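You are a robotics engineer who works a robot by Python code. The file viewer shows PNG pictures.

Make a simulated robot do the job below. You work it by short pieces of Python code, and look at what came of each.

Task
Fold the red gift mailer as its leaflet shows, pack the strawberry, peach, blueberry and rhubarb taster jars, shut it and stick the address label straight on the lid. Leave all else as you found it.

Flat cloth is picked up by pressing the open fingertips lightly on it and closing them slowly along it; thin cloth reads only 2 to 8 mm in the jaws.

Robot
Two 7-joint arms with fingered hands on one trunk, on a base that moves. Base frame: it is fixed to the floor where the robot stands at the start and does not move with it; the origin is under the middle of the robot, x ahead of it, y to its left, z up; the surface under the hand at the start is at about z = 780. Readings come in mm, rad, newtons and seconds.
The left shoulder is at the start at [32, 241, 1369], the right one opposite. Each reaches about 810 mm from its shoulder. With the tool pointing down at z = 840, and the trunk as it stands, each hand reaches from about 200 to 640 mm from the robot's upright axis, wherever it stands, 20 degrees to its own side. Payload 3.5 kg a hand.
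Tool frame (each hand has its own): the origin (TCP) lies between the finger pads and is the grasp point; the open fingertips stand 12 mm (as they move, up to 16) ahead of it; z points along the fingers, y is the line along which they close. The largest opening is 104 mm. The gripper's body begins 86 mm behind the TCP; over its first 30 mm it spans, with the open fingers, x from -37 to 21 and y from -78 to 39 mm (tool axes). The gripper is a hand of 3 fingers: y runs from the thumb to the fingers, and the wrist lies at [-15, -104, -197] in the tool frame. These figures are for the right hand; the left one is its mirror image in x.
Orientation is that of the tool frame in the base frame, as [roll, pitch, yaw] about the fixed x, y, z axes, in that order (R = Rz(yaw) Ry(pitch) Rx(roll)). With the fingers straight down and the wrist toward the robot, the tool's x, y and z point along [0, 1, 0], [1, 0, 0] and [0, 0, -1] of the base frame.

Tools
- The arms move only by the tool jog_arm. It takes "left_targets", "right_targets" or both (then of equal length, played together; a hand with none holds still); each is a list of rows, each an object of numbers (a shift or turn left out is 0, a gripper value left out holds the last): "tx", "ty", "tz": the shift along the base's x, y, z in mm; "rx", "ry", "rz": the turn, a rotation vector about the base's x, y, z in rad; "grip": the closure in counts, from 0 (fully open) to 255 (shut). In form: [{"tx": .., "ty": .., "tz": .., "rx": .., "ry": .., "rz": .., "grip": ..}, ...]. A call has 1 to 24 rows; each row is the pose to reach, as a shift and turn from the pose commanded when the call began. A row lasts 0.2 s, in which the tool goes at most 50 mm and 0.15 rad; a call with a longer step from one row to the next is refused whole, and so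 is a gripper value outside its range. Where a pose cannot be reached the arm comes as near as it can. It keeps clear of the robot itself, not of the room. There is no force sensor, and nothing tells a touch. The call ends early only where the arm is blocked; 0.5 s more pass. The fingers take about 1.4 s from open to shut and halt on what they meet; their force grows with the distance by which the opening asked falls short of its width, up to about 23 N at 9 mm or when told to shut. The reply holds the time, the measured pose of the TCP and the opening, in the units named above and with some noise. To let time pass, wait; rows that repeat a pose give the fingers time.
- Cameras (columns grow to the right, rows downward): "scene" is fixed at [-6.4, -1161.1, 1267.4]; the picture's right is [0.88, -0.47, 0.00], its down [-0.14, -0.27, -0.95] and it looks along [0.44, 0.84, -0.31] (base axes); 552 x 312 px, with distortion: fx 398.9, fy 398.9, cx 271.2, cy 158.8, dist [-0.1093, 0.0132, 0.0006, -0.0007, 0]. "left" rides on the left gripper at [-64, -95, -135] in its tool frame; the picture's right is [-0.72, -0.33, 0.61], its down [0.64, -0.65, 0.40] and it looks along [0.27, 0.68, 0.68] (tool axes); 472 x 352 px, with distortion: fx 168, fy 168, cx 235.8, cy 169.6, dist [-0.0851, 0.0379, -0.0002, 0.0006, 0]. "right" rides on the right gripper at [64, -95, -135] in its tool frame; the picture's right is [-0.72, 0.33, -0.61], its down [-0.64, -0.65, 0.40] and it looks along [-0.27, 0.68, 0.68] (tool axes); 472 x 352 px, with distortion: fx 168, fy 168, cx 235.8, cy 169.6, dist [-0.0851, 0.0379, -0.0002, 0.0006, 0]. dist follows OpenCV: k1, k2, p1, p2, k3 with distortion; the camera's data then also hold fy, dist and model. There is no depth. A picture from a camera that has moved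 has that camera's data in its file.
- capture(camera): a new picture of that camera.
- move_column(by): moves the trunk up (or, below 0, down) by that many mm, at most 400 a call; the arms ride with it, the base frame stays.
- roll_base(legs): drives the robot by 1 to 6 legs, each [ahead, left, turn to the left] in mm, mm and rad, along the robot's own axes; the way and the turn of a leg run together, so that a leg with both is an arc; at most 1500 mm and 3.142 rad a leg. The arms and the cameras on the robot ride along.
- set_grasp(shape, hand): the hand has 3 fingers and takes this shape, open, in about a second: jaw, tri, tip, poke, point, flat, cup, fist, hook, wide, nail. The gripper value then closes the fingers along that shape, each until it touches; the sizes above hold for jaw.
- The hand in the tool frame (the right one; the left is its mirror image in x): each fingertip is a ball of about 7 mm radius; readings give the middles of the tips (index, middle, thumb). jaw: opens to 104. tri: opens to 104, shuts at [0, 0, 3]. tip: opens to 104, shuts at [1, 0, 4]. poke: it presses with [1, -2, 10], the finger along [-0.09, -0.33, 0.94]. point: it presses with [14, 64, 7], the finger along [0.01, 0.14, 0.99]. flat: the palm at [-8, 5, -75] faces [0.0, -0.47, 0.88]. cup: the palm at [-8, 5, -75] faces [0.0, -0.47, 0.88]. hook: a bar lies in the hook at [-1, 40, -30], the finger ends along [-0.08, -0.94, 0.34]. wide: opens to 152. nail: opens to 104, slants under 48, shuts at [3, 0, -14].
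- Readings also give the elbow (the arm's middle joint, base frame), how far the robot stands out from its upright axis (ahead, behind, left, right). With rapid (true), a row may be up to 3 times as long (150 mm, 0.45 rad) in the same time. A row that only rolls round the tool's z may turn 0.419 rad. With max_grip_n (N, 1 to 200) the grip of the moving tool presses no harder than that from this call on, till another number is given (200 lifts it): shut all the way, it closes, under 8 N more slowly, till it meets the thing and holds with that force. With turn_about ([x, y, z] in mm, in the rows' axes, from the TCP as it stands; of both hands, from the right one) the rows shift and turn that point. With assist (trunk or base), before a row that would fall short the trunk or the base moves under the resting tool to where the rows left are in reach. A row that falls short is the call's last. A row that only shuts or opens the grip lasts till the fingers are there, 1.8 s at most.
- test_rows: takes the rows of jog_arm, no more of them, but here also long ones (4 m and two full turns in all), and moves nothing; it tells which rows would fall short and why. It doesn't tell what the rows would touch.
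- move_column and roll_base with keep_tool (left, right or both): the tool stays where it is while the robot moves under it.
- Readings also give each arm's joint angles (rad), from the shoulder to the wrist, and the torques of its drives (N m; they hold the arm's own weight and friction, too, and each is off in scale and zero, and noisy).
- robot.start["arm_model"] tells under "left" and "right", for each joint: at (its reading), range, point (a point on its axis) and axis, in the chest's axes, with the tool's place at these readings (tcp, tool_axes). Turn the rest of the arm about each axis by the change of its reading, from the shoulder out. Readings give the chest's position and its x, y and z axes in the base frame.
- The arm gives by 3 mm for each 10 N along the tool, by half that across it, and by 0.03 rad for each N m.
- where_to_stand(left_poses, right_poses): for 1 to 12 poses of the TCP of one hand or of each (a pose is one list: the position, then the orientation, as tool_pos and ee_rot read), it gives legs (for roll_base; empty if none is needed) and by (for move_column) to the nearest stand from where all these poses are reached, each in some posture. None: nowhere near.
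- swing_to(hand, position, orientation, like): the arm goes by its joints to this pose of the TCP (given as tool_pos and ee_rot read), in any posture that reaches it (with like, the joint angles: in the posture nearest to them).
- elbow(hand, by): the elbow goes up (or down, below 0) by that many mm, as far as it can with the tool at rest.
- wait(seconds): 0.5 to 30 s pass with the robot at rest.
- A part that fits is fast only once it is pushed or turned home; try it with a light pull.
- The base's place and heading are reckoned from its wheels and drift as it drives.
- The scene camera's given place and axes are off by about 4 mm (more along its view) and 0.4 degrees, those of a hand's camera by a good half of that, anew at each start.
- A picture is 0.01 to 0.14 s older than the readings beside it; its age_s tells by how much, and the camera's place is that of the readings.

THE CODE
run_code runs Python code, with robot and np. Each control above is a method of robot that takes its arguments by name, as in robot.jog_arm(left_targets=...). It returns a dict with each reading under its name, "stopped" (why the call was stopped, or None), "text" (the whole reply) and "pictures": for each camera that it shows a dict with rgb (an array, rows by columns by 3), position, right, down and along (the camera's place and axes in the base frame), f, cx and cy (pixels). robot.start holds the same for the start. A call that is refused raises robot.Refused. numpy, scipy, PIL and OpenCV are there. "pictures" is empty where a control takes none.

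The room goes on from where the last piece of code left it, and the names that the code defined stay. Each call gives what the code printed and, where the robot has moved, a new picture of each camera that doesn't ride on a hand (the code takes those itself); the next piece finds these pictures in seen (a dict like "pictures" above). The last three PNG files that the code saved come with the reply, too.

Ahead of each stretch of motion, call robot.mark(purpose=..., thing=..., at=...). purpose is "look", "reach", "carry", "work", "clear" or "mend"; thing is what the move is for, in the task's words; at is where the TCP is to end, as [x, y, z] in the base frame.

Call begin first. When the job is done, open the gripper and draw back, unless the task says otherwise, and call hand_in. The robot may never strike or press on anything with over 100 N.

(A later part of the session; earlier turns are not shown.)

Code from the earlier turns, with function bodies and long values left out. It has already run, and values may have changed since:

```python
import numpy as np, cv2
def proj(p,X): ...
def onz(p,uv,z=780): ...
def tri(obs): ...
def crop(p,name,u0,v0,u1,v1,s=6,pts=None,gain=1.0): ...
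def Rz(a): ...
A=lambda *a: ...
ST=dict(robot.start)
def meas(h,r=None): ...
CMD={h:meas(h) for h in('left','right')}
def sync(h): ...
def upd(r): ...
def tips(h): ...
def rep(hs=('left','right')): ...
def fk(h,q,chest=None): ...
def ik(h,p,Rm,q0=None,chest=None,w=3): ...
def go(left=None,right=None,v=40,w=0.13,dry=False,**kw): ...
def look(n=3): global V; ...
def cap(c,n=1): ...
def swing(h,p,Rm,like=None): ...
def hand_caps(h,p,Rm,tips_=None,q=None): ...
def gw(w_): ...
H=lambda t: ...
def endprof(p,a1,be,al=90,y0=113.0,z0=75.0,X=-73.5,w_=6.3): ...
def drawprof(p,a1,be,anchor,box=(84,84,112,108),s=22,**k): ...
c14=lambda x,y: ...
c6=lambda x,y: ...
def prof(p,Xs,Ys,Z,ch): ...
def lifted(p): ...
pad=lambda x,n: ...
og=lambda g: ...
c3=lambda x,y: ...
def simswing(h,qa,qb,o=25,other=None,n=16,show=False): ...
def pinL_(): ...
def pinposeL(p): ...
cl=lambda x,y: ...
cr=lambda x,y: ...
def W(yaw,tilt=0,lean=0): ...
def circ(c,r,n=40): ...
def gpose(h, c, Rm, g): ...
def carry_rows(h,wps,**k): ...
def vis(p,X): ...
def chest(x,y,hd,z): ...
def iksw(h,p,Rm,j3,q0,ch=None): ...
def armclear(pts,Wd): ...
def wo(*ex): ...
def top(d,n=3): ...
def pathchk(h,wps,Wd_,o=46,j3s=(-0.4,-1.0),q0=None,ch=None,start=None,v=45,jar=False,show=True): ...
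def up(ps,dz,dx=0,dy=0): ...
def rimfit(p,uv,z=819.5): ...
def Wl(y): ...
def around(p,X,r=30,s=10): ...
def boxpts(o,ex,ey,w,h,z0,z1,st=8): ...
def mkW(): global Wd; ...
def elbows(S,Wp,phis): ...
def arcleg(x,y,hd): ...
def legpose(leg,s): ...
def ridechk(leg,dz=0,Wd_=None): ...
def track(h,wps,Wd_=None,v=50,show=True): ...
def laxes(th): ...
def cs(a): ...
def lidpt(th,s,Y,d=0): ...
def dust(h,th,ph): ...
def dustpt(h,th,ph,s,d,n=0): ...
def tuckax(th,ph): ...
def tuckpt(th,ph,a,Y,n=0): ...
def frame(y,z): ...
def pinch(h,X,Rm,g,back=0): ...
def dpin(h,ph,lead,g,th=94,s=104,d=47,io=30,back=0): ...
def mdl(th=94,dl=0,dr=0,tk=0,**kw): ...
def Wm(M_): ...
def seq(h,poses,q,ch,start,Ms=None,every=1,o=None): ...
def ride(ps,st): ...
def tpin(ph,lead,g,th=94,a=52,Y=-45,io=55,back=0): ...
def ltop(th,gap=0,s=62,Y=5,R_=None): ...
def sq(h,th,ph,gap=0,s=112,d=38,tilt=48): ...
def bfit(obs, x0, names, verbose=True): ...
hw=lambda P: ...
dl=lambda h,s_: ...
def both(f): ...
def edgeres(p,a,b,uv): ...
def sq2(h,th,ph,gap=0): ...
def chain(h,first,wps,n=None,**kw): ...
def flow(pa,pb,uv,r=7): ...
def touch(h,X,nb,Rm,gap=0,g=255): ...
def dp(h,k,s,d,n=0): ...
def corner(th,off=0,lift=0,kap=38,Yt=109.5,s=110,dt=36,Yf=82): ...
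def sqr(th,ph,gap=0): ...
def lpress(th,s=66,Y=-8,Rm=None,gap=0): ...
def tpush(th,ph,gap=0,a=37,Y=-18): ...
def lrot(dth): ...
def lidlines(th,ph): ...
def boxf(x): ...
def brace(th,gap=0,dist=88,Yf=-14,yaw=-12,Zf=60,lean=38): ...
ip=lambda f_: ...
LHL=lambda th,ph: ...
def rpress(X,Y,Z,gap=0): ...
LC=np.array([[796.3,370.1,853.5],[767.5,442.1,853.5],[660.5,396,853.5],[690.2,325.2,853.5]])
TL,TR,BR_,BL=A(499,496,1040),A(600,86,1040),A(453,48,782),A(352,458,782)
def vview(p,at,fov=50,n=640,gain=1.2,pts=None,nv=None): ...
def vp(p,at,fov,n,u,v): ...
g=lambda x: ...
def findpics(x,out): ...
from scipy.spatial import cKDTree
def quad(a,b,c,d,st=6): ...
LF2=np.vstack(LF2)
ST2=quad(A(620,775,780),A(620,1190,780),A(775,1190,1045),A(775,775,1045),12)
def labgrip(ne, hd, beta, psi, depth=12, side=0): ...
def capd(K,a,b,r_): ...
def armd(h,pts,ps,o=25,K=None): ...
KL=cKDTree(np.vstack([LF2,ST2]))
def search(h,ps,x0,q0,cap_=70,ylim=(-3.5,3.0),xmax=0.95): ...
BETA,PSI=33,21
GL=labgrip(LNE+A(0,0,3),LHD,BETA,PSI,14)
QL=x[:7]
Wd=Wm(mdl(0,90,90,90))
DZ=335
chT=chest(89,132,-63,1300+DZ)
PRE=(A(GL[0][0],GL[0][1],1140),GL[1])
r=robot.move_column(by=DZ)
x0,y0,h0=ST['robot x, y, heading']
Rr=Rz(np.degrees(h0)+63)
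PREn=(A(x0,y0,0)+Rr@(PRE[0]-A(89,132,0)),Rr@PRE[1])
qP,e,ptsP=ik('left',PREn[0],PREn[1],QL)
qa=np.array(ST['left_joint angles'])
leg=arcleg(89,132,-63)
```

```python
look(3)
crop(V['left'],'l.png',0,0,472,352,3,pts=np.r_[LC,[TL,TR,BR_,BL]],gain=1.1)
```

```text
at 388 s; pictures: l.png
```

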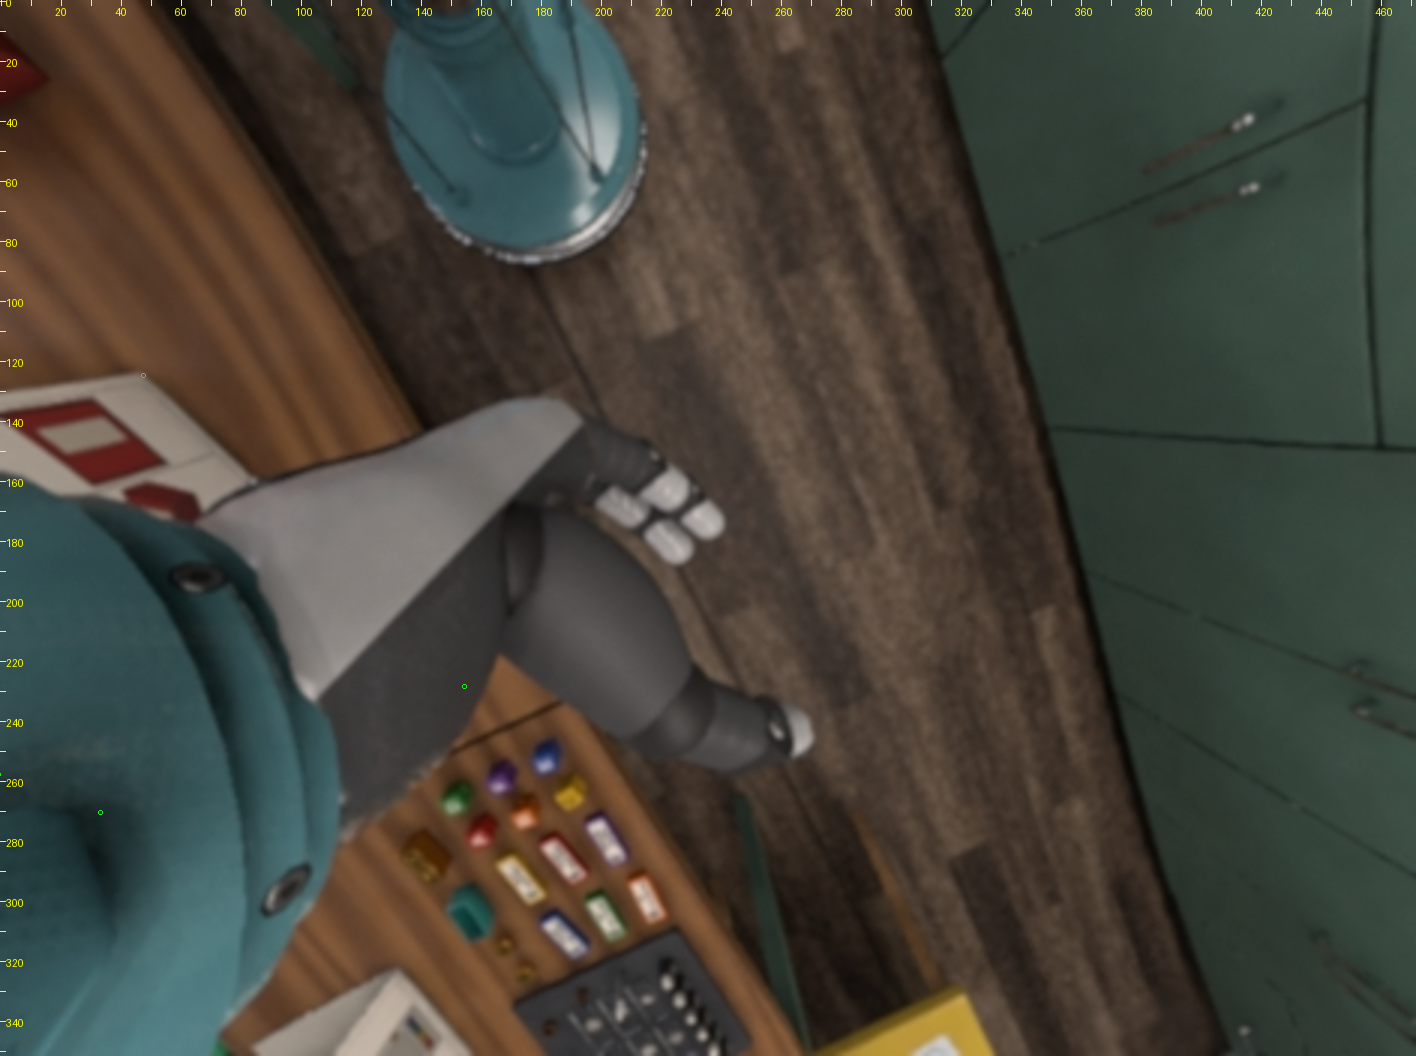

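```python
print(onz(V['left'],(340,120),0).round(),onz(V['left'],(380,250),0).round())
assert onz(V['left'],(340,120),0)[0]<-500
r=robot.roll_base(legs=[leg]); upd(r); sync('left'); sync('right'); print(r['stopped'],ST['chest position'],ST['robot x, y, heading']); rep(['left','right'])
look(4); PL1=V['left']
crop(V['left'],'l.png',0,0,472,352,4,pts=np.r_[LC,[TL,TR,BR_,BL]],gain=1.1)
crop(V['right'],'r.png',0,0,472,352,3,pts=np.r_[LC,[TL,TR,BR_,BL]],gain=1.1)
```

```text
[-936.  560.    0.] [-1027.  2023.     0.]
None [86.1, 121.4, 1634.1] [85.3, 120.7, -1.076]
t 391.0 stopped None
left [ 676.7  368.1 1140.8] err [0. 0. 0.] [0. 0. 0.] w 71.2 q [0.23, 1.49, -1.42, 1.59, 0.98, -0.78, -0.82] tq [1.48, 11.66, 1.9, -0.7, -0.15, -0.28, -0.07] elb [576.0, 346.0, 1583.3]
   tips [[653.2, 366.0, 1104.5], [664.3, 353.6, 1100.1], [700.6, 380.8, 1177.4]]
right [ 204.7 -133.9 1242.9] err [0. 0. 0.] [0. 0. 0.] w 0.2 q [0.3, 0.52, -1.1, 2.23, -2.7, 1.47, 0.2] tq [5.61, 0.1, 2.79, 4.55, 0.03, -0.42, 0.0] elb [-184.1, -150.3, 1375.5]
   tips [[206.9, -139.6, 1239.2], [207.4, -124.1, 1241.3], [205.7, -132.3, 1242.6]]
at 391 s; pictures: scene, l.png, r.png
```

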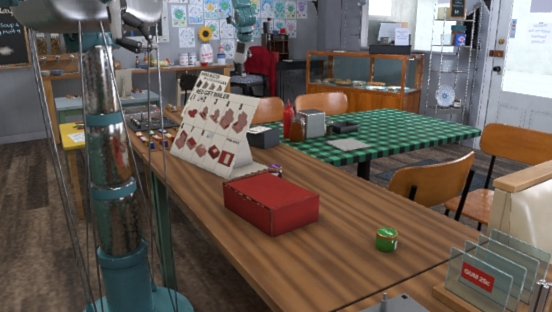

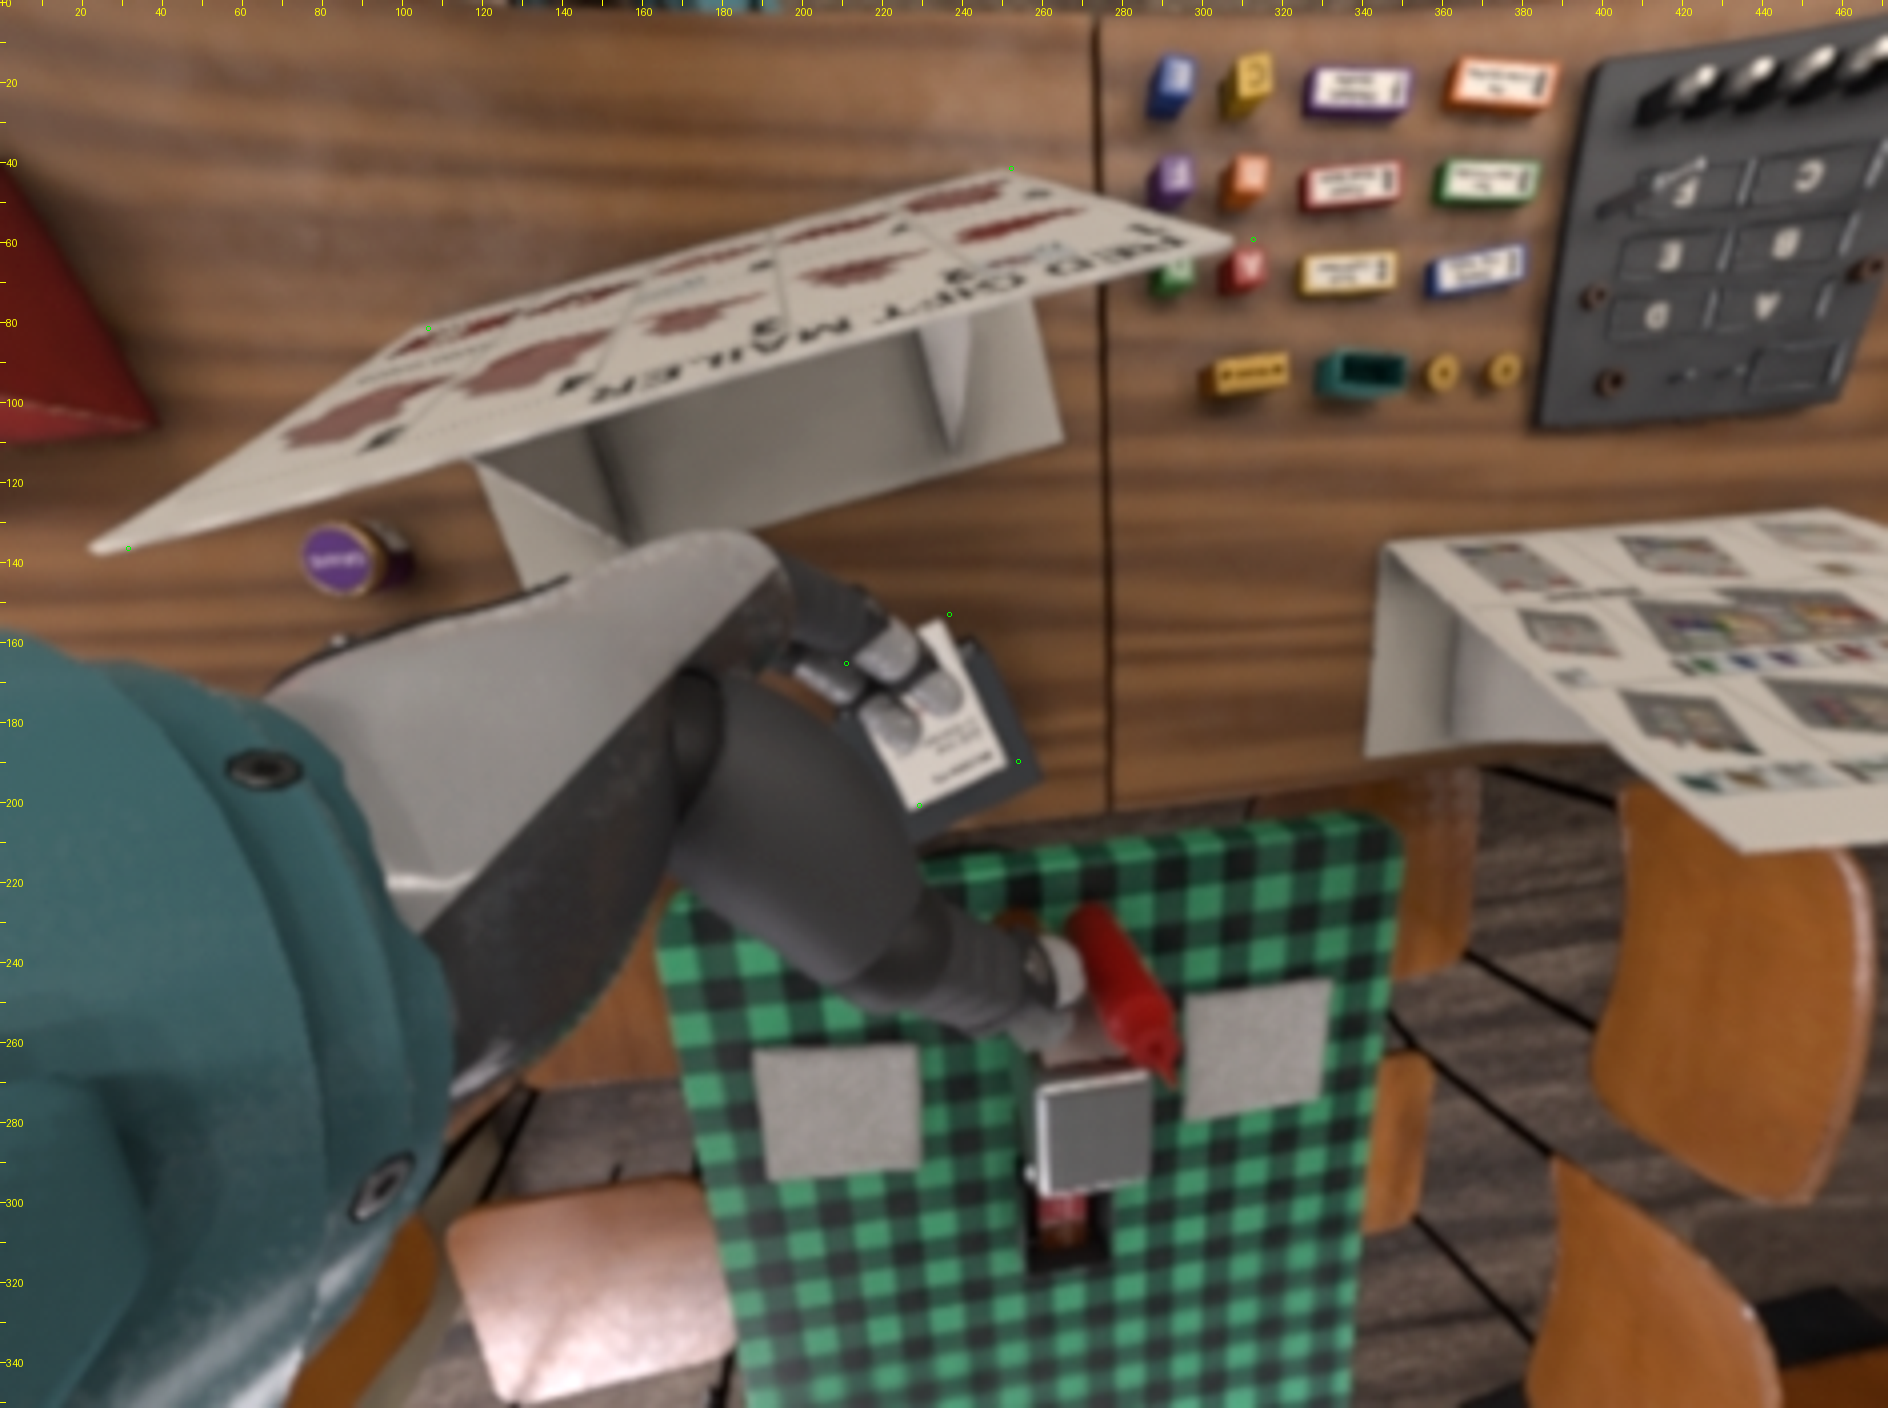

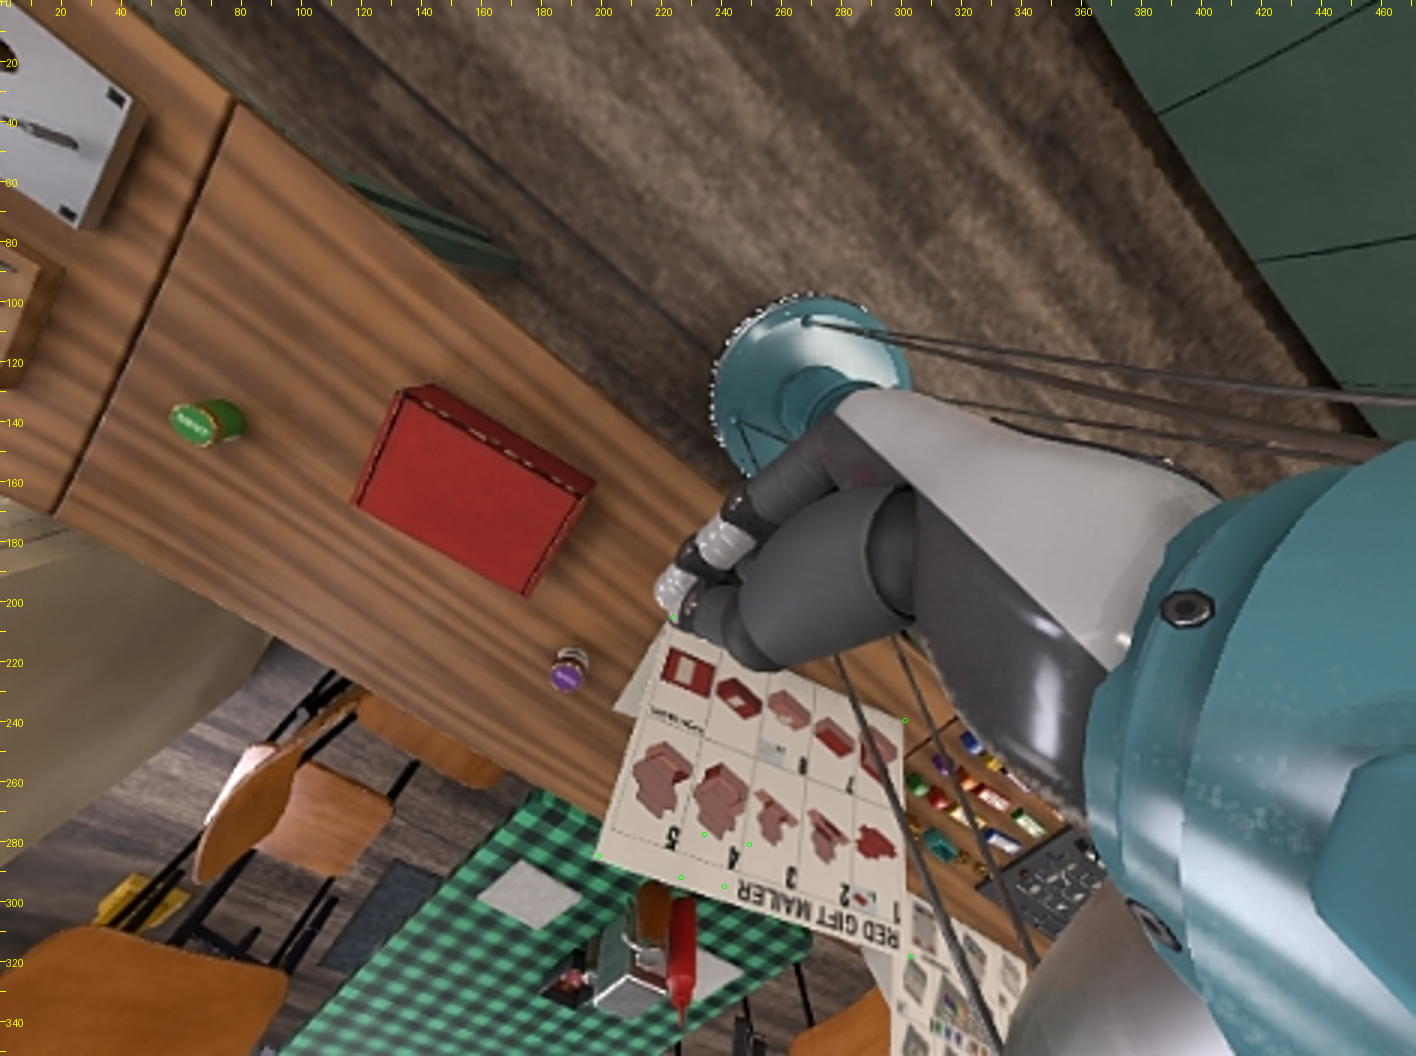

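```python
crop(PL1,'l.png',200,145,270,215,14,gain=1.1)
for n,uv,z in[('TR',(22,137),1040),('TL',(308,60),1040),('BL',(251,41.5),780),('plate back left',(264.5,109),782),('NL',(234,153.8),853.5),('FL',(250.6,190.3),853.5),('FR',(226.8,202),853.5)]:
    print(n,onz(PL1,uv,z).round(1))
X,e=tri([(PL1,(22,137)),(V['right'],(198,285.5))]); print(X.round(),e)
X,e=tri([(PL1,(308,60)),(V['right'],(300,316))]); print(X.round(),e)
```

```text
TR [ 600.3   75.3 1040. ]
TL [ 500.1  488.2 1040. ]
BL [351.1 454.1 780. ]
plate back left [538.5 492.  782. ]
NL [661.8 388.2 853.5]
FL [768.3 432.1 853.5]
FR [798.9 362.8 853.5]
[ 600.   81. 1044.] [array([ 0.6, -0.4]), array([-0.2,  0.1])]
[ 501.  487. 1036.] [array([-1.8,  1.7]), array([0.9, 0.5])]
at 391 s; pictures: l.png
```

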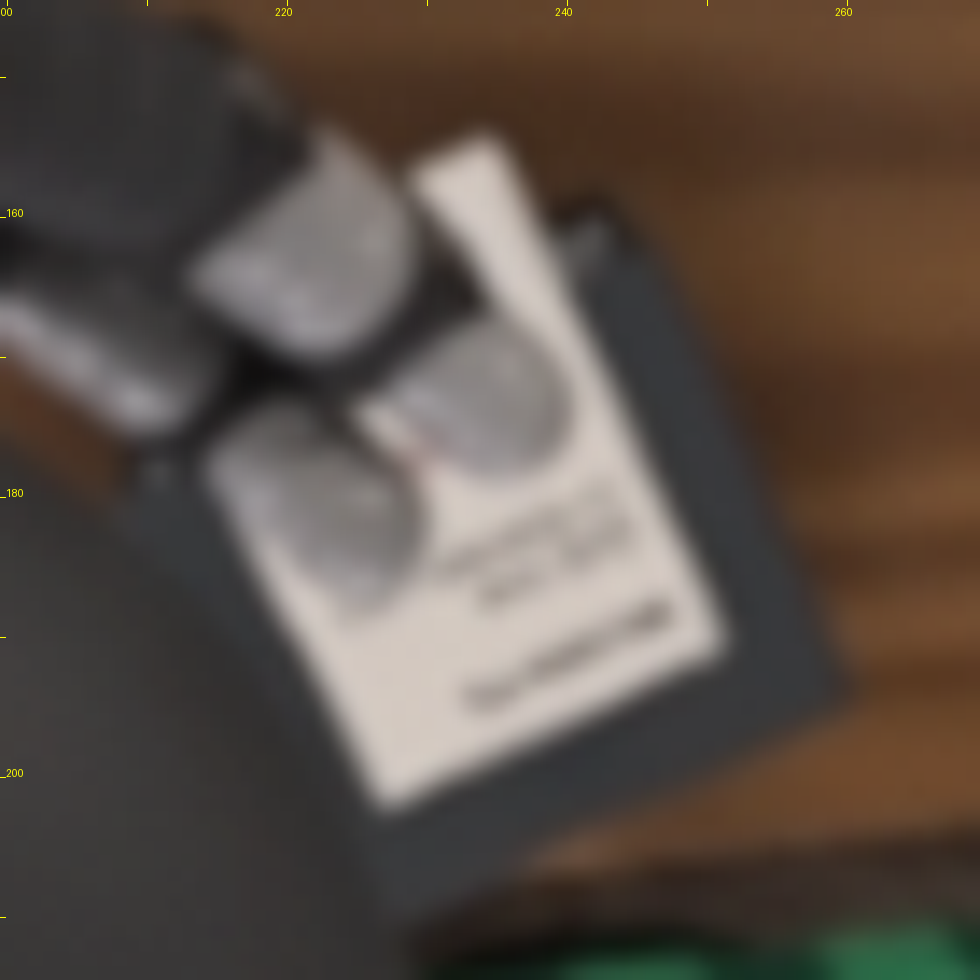

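```python
OFF=A(1.5,-8.5,0)
LC2=LC+OFF; LF3=LF2+OFF; KL=cKDTree(LF3); LNE2=(LC2[2]+LC2[3])/2
GL=labgrip(LNE2+A(0,0,3),23,BETA,PSI,14); print(GL[0])
tgt=(A(GL[0][0],GL[0][1],1100),GL[1],gw(66))
q1,e,pts=ik('left',tgt[0],tgt[1]); x0,y0,h0=ST['robot x, y, heading']
for dz in (0,160,243):
    ch=chest(x0,y0,np.degrees(h0),1634-dz); ps=up(tgt,-dz); q1,e,pts=ik('left',ps[0],ps[1],q1,ch); print(dz,q1.round(2),round(e,1),{k:round(v) for k,v in armd('left',pts,ps,35).items()},pts[3].round())
go(left=[tgt],v=25)
```

```text
[688.6 354.6 857.9]
0 [ 0.3  1.3 -1.4  1.4  1.  -0.8 -0.9] 0.0 {'ring': 164, 'cam': 217, 'wr': 169, 'fore': 205, 'up': 443} [ 572.  330. 1542.]
160 [ 0.3  1.3 -1.4  1.4  1.  -0.8 -0.9] 0.0 {'ring': 52, 'cam': 81, 'wr': 49, 'fore': 62, 'up': 284} [ 572.  330. 1382.]
243 [ 0.2  1.4 -1.4  1.4  1.  -0.8 -0.9] 0.0 {'ring': 55, 'cam': 59, 'wr': 29, 'fore': 23, 'up': 204} [ 576.  326. 1301.]
t 391.9 stopped None
left [ 689.7  358.4 1099.5] err [ 1.1  3.8 -0.5] [0.1 0.2 0. ] w 64.3 q [0.24, 1.34, -1.41, 1.39, 0.99, -0.77, -0.9] tq [2.06, 11.42, 2.23, -0.68, -0.15, -0.15, -0.05] elb [575.9, 327.3, 1539.9]
   tips [[668.3, 357.5, 1064.4], [678.5, 344.4, 1061.8], [711.8, 368.7, 1131.6]]
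at 392 s; pictures: scene
```

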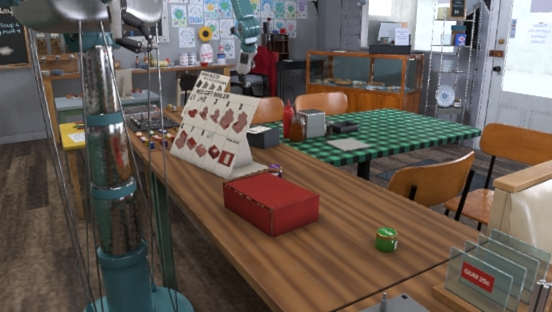

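```python
CM0=CMD['left']
r=robot.move_column(by=-175); upd(r); sync('left'); sync('right'); print(r['stopped'],ST['chest position']); rep(['left'])
look(4); PL2=V['left']
crop(V['left'],'l.png',0,0,472,352,4,pts=np.r_[LC2,np.array([TL,TR,BR_,BL])+OFF],gain=1.1)
q=np.array(ST['left_joint angles']); pts=fk('left',q)[2]
crop(V['scene'],'s.png',190,10,310,160,7,pts=np.r_[pts[3:],[TR+OFF]],gain=1.2)
print(np.round(tips('left'),1))
```

```text
None [87.0, 121.0, 1461.8]
t 394.6 stopped None
left [688.8 357.7 924.8] err [0. 0. 0.] [0. 0. 0.] w 64.7 q [0.04, 1.32, -1.15, 1.39, 0.96, -0.8, -0.94] tq [2.44, 10.81, 2.15, -1.11, -0.13, -0.23, -0.16] elb [567.3, 338.1, 1364.8]
   tips [[667.5, 356.9, 889.6], [677.7, 343.7, 887.0], [710.8, 367.9, 957.0]]
[[667.5 356.9 889.6]
 [677.7 343.7 887. ]
 [710.8 367.9 957. ]]
at 395 s; pictures: scene, l.png, s.png
```

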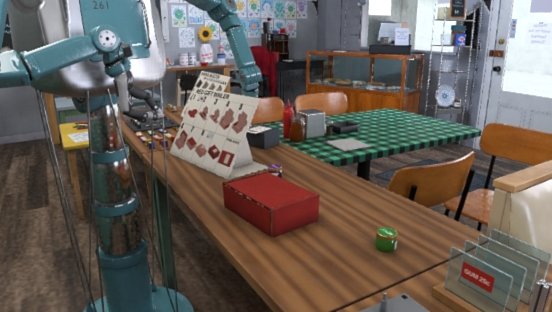

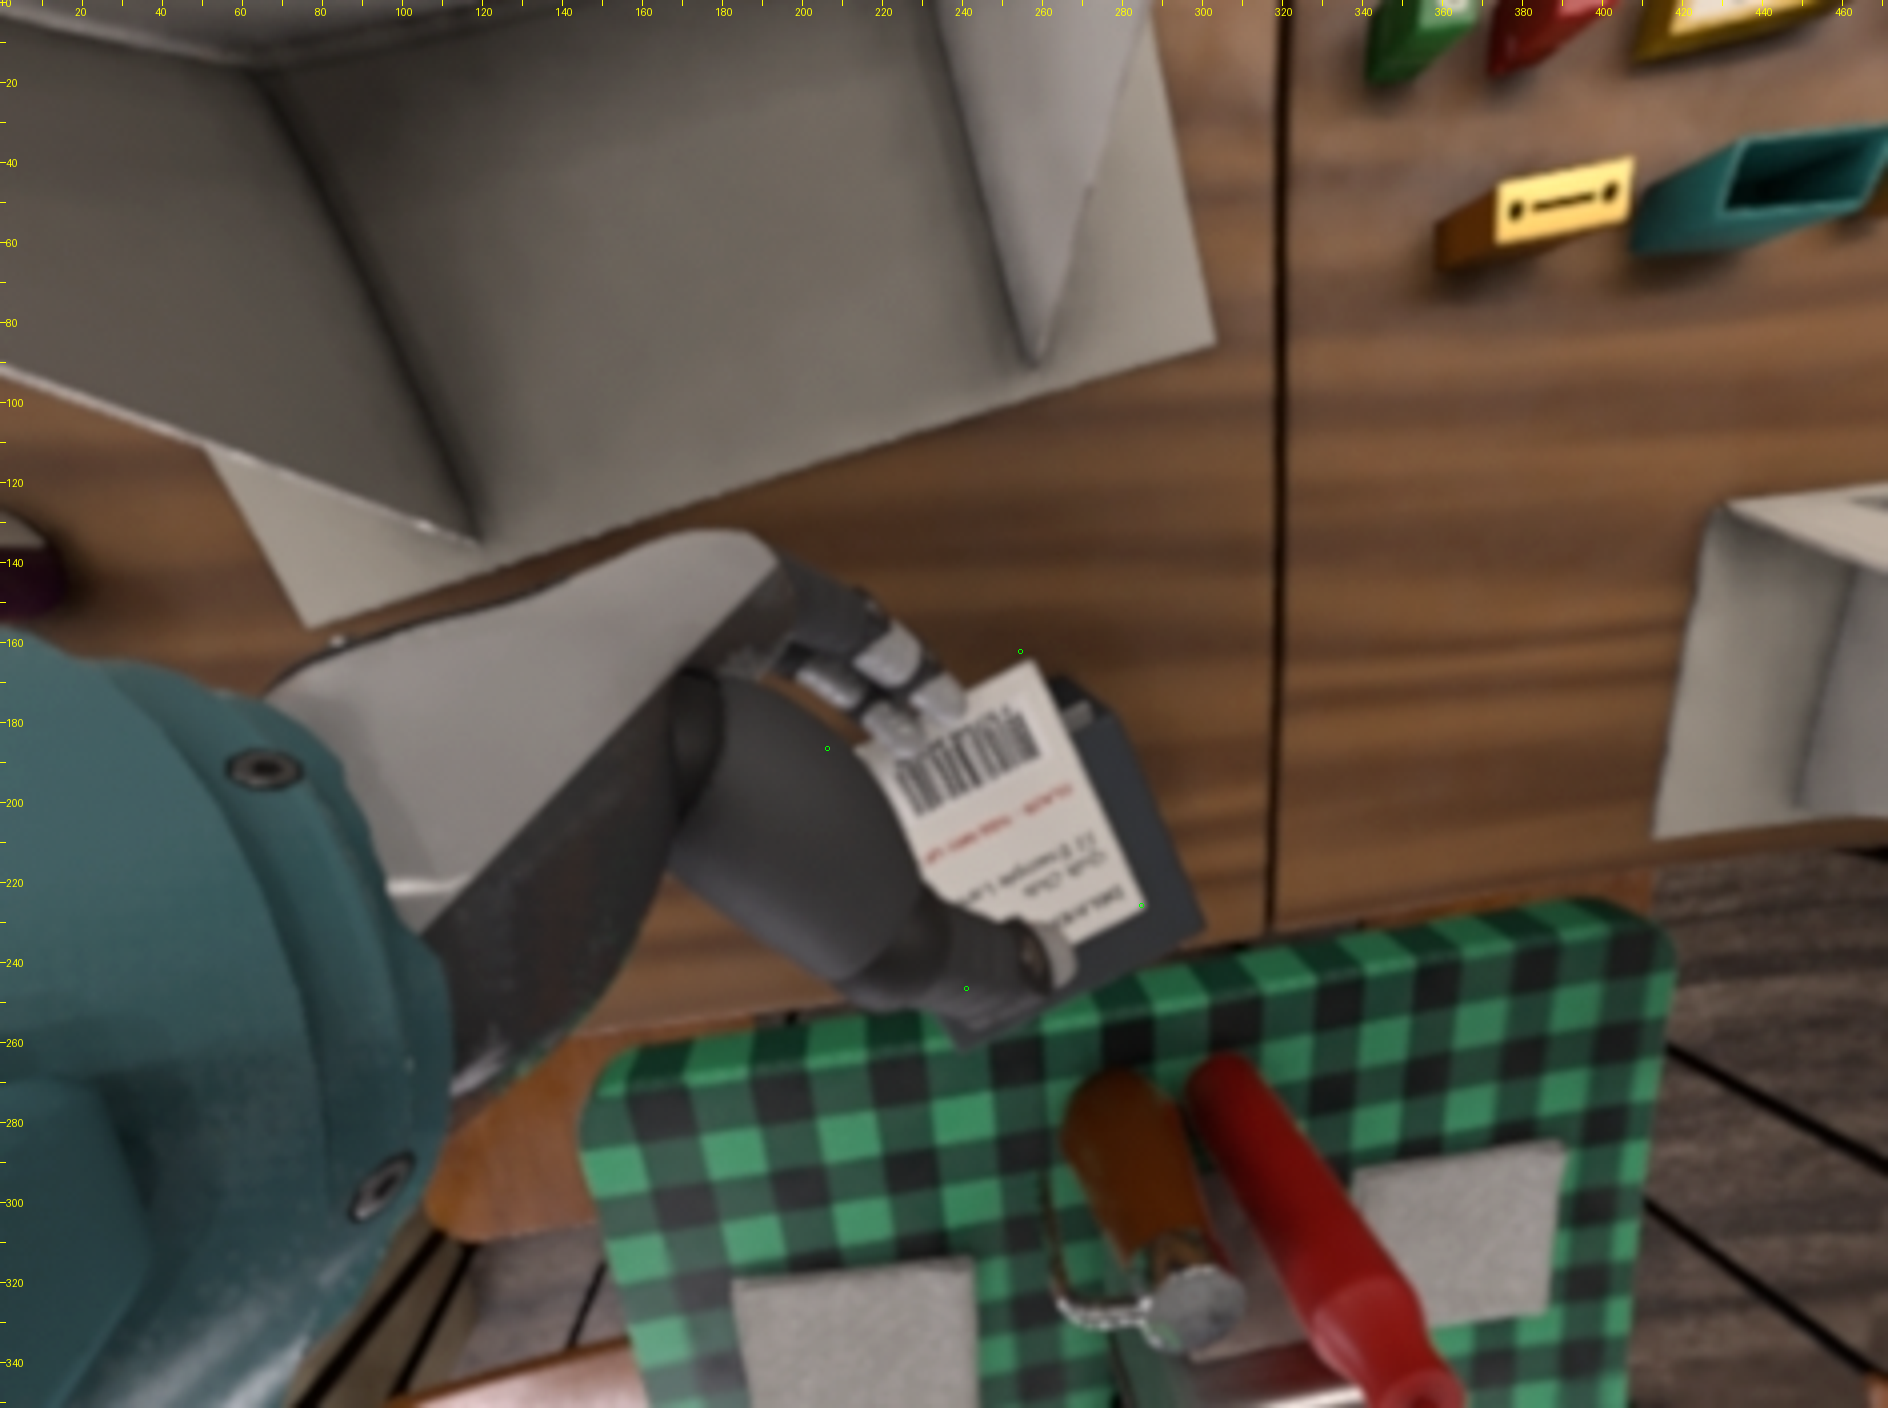

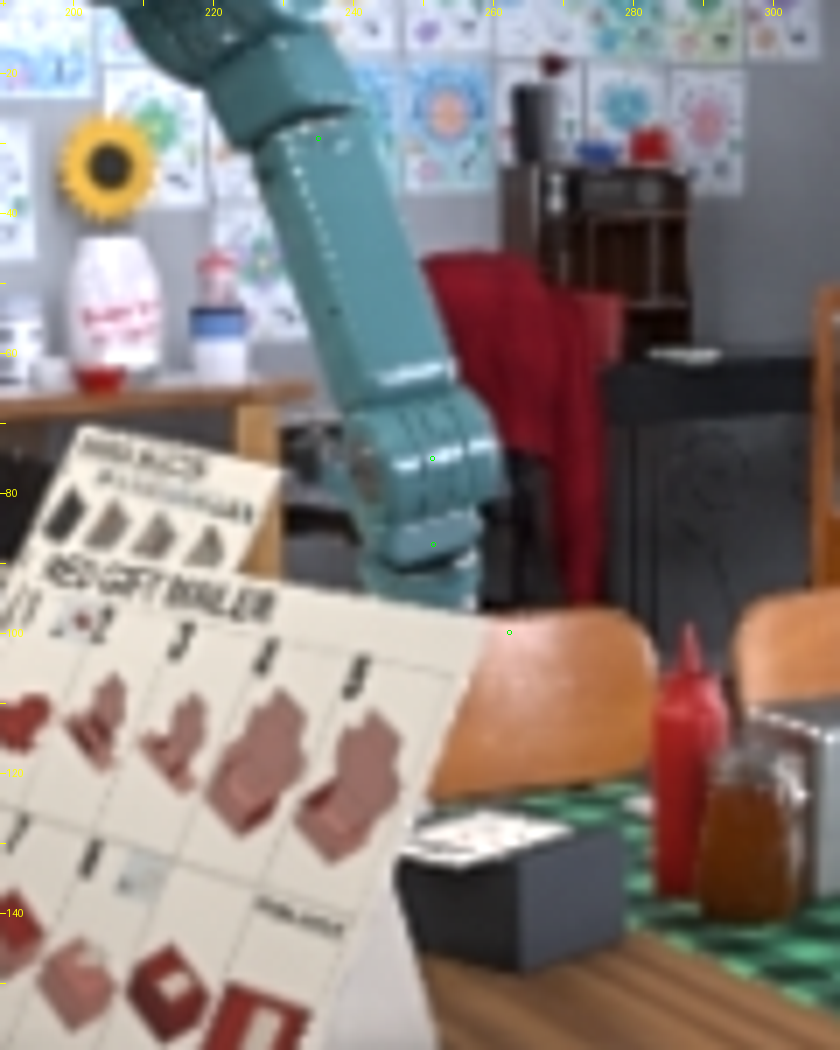

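```python
crop(PL2,'l.png',200,150,310,265,12,gain=1.2)
```

```text
at 395 s; pictures: l.png
```

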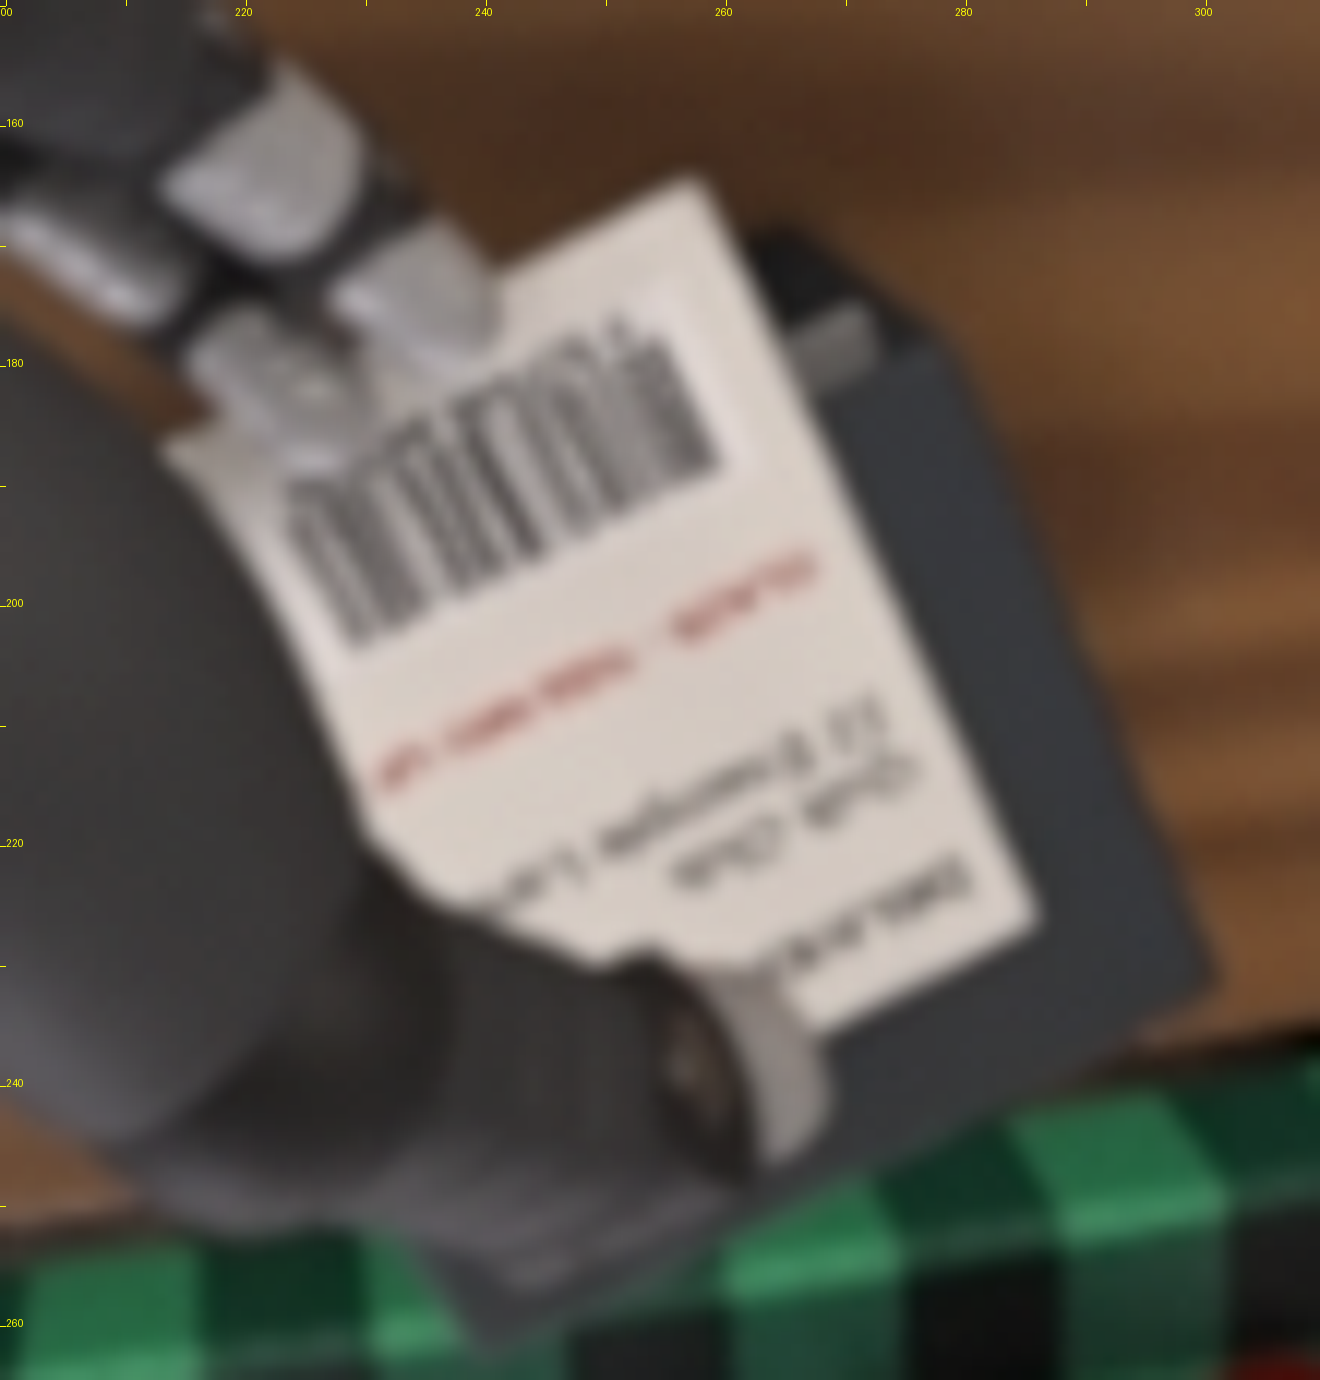

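```python
for n,u2,u1 in[('NL',(258,163.6),(234.3,153.5)),('FL',(286.3,226.2),(251.6,190.8)),('block FL',(301.3,231.5),(261,194)),('block NL',(278,177.5),(245.5,161.8)),('block bottom NL',(265,168),(242.5,157.5))]:
    X,e=tri([(PL2,u2),(PL1,u1)]); print(n,X.round(1),e,'on 853.5:',onz(PL2,u2,853.5).round(1),onz(PL1,u1,853.5).round(1),'on 779',onz(PL2,u2,779).round(1))
for n,u2 in [('near edge',(213,186.5)),('near edge',(242,171.7)),('far edge',(268,235.7)),('lip front left',(271,174.3)),('lip front',(265,177.5)),('block front',(268,182.5))]: print(n,onz(PL2,u2,853.5).round(1))
for n,u2,u1 in[('plate BL',(303,85),(264.5,109))]:
    X,e=tri([(PL2,u2),(PL1,u1)]); print(n,X.round(1),e,onz(PL2,u2,782).round(1))
print(proj(PL2,tips('left')).round(1))
```

```text
NL [658.2 386.2 880.8] [array([ 0.2, -0.5]), array([-0.1,  0.2])] on 853.5: [664.2 392.2 853.5] [661.  389.  853.5] on 779 [679.1 409.4 779. ]
FL [769.  435.  855.4] [array([-0.2,  0.2]), array([ 0.1, -0.1])] on 853.5: [770.  436.2 853.5] [770.  435.  853.5] on 779 [819.1 467.6 779. ]
block FL [781.1 461.4 856.2] [array([ 0.3, -0.3]), array([-0.2,  0.1])] on 853.5: [783.5 462.4 853.5] [781.8 462.5 853.5] on 779 [837.  502.3 779. ]
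block NL [682.7 416.5 868.4] [array([ 0.1, -0.1]), array([-0. ,  0.1])] on 853.5: [687.3 421.8 853.5] [685.2 419.  853.5] on 779 [709.7 448.5 779. ]
block bottom NL [682.5 417.8 799.9] [array([ 0.4, -0.8]), array([-0.2,  0.4])] on 853.5: [671.4 402.3 853.5] [672.9 411.  853.5] on 779 [688.6 422.8 779. ]
near edge [692.4 326.1 853.5]
near edge [674.2 368.8 853.5]
far edge [783.2 405.8 853.5]
lip front left [681.5 411.1 853.5]
lip front [685.6 402.1 853.5]
block front [693.6 406.5 853.5]
plate BL [541.1 492.  786.1] [array([-0.6, -1.3]), array([0.4, 0.7])] [542.3 495.2 782. ]
[[236.1 173.9]
 [225.7 182.3]
 [259.3 238.5]]
at 395 s; pictures: none, as the robot has not moved
```

```python
LNE3=A(679,357.2,854); uL=Rz(23)@A(1,0,0); vL=Rz(23)@A(0,1,0)
KL=cKDTree(LF2+A(2.5,-7,0))
GL=labgrip(LNE3+A(0,0,2.5),23,BETA,PSI,14); print(GL[0].round(1))
def ltips(ps,w): 
    o=w/2+7.5
    return [ps[0]+ps[1]@A(*t) for t in[(-6,o,3),(11,o,4),(0,-o,2.5)]]
def rel(P_): d=P_-LNE3; return A(d@uL,d@vL,d[2]).round(1)
print([rel(t) for t in tips('left')],np.round(ST['left_fingertips'],1))
pre=(GL[0]-uL*3,GL[1],gw(84))
q1=np.array(ST['left_joint angles'])
for ps,w in[(up(pre,35),84),(pre,84),(GL,30),(GL,2)]:
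    q1,e,pts=ik('left',ps[0],ps[1],q1); print(ps[0].round(),q1.round(2),round(e,1),{k:round(v) for k,v in armd('left',pts,ps,35).items()},pts[3].round(),[rel(t) for t in ltips(ps,w)])
```

```text
[690.7 359.7 857.9]
[array([-10.7,   4.2,  35.6]), array([ -6.5, -11.9,  33. ]), array([ 33.5,  -2.6, 103. ])] [[ -6.1  40.4   4.9]
 [ 10.7  40.2   3.8]
 [  0.2 -40.2   3. ]]
[688. 359. 893.] [ 0.1  1.2 -1.1  1.2  0.9 -0.8 -1. ] 0.0 {'ring': 45, 'cam': 59, 'wr': 35, 'fore': 31, 'up': 233} [ 557.  331. 1332.] [array([-17.6,   4.4,  -2.9]), array([-11.7, -11.1,  -6.8]), array([37.7, -1.4, 79.2])]
[688. 359. 858.] [ 0.1  1.1 -1.2  1.   1.  -0.7 -1.1] 0.0 {'ring': 54, 'cam': 58, 'wr': 28, 'fore': 21, 'up': 197} [ 542.  317. 1297.] [array([-17.6,   4.4, -37.9]), array([-11.7, -11.1, -41.8]), array([37.7, -1.4, 44.2])]
[691. 360. 858.] [ 0.1  1.1 -1.2  1.   1.  -0.7 -1.1] 0.0 {'ring': 57, 'cam': 61, 'wr': 31, 'fore': 23, 'up': 196} [ 542.  316. 1296.] [array([  0.1,   4.4, -15.3]), array([  6. , -11.1, -19.1]), array([26. , -1.4, 21.5])]
[691. 360. 858.] [ 0.1  1.1 -1.2  1.   1.  -0.7 -1.1] 0.0 {'ring': 57, 'cam': 61, 'wr': 31, 'fore': 23, 'up': 196} [ 542.  316. 1296.] [array([ 7.7,  4.4, -3.5]), array([ 13.6, -11.1,  -7.4]), array([18.4, -1.4,  9.8])]
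at 395 s; pictures: none, as the robot has not moved
```

```python
go(left=[(pre[0]+A(0,0,45),pre[1],gw(82)),pre],v=14)
q=np.array(ST['left_joint angles']); pts=fk('left',q)[2]; print({k:round(v) for k,v in armd('left',pts,meas('left'),45).items()}); print([rel(t) for t in tips('left')])
look(4); PL3=V['left']
LC3=np.array([LNE3+uL*a+vL*b for a,b in[(0,38),(0,-38),(115,-38),(115,38)]])
crop(PL3,'l.png',170,120,370,320,7,pts=np.r_[LC3,tips('left')],gain=1.2)
crop(V['scene'],'s.png',190,10,310,160,7,pts=np.r_[pts[3:],[TR+OFF]],gain=1.2)
```

```text
t 396.2 stopped None
left [690.5 359.4 857.4] err [ 2.5  0.9 -0.5] [ 0.2  0.  -0. ] w 82.5 q [0.08, 1.07, -1.15, 1.02, 0.97, -0.73, -1.09] tq [1.5, 11.17, 2.05, -0.86, -0.21, -0.19, -0.05] elb [542.5, 318.2, 1294.3]
   tips [[664.1, 356.0, 815.8], [674.7, 344.4, 812.0], [717.8, 372.5, 898.1]]
{'ring': 57, 'cam': 61, 'wr': 29, 'fore': 21, 'up': 195}
[array([-14.2,   4.7, -38.2]), array([ -8.9, -10.1, -42. ]), array([41.7, -1. , 44.1])]
at 396 s; pictures: scene, l.png, s.png
```

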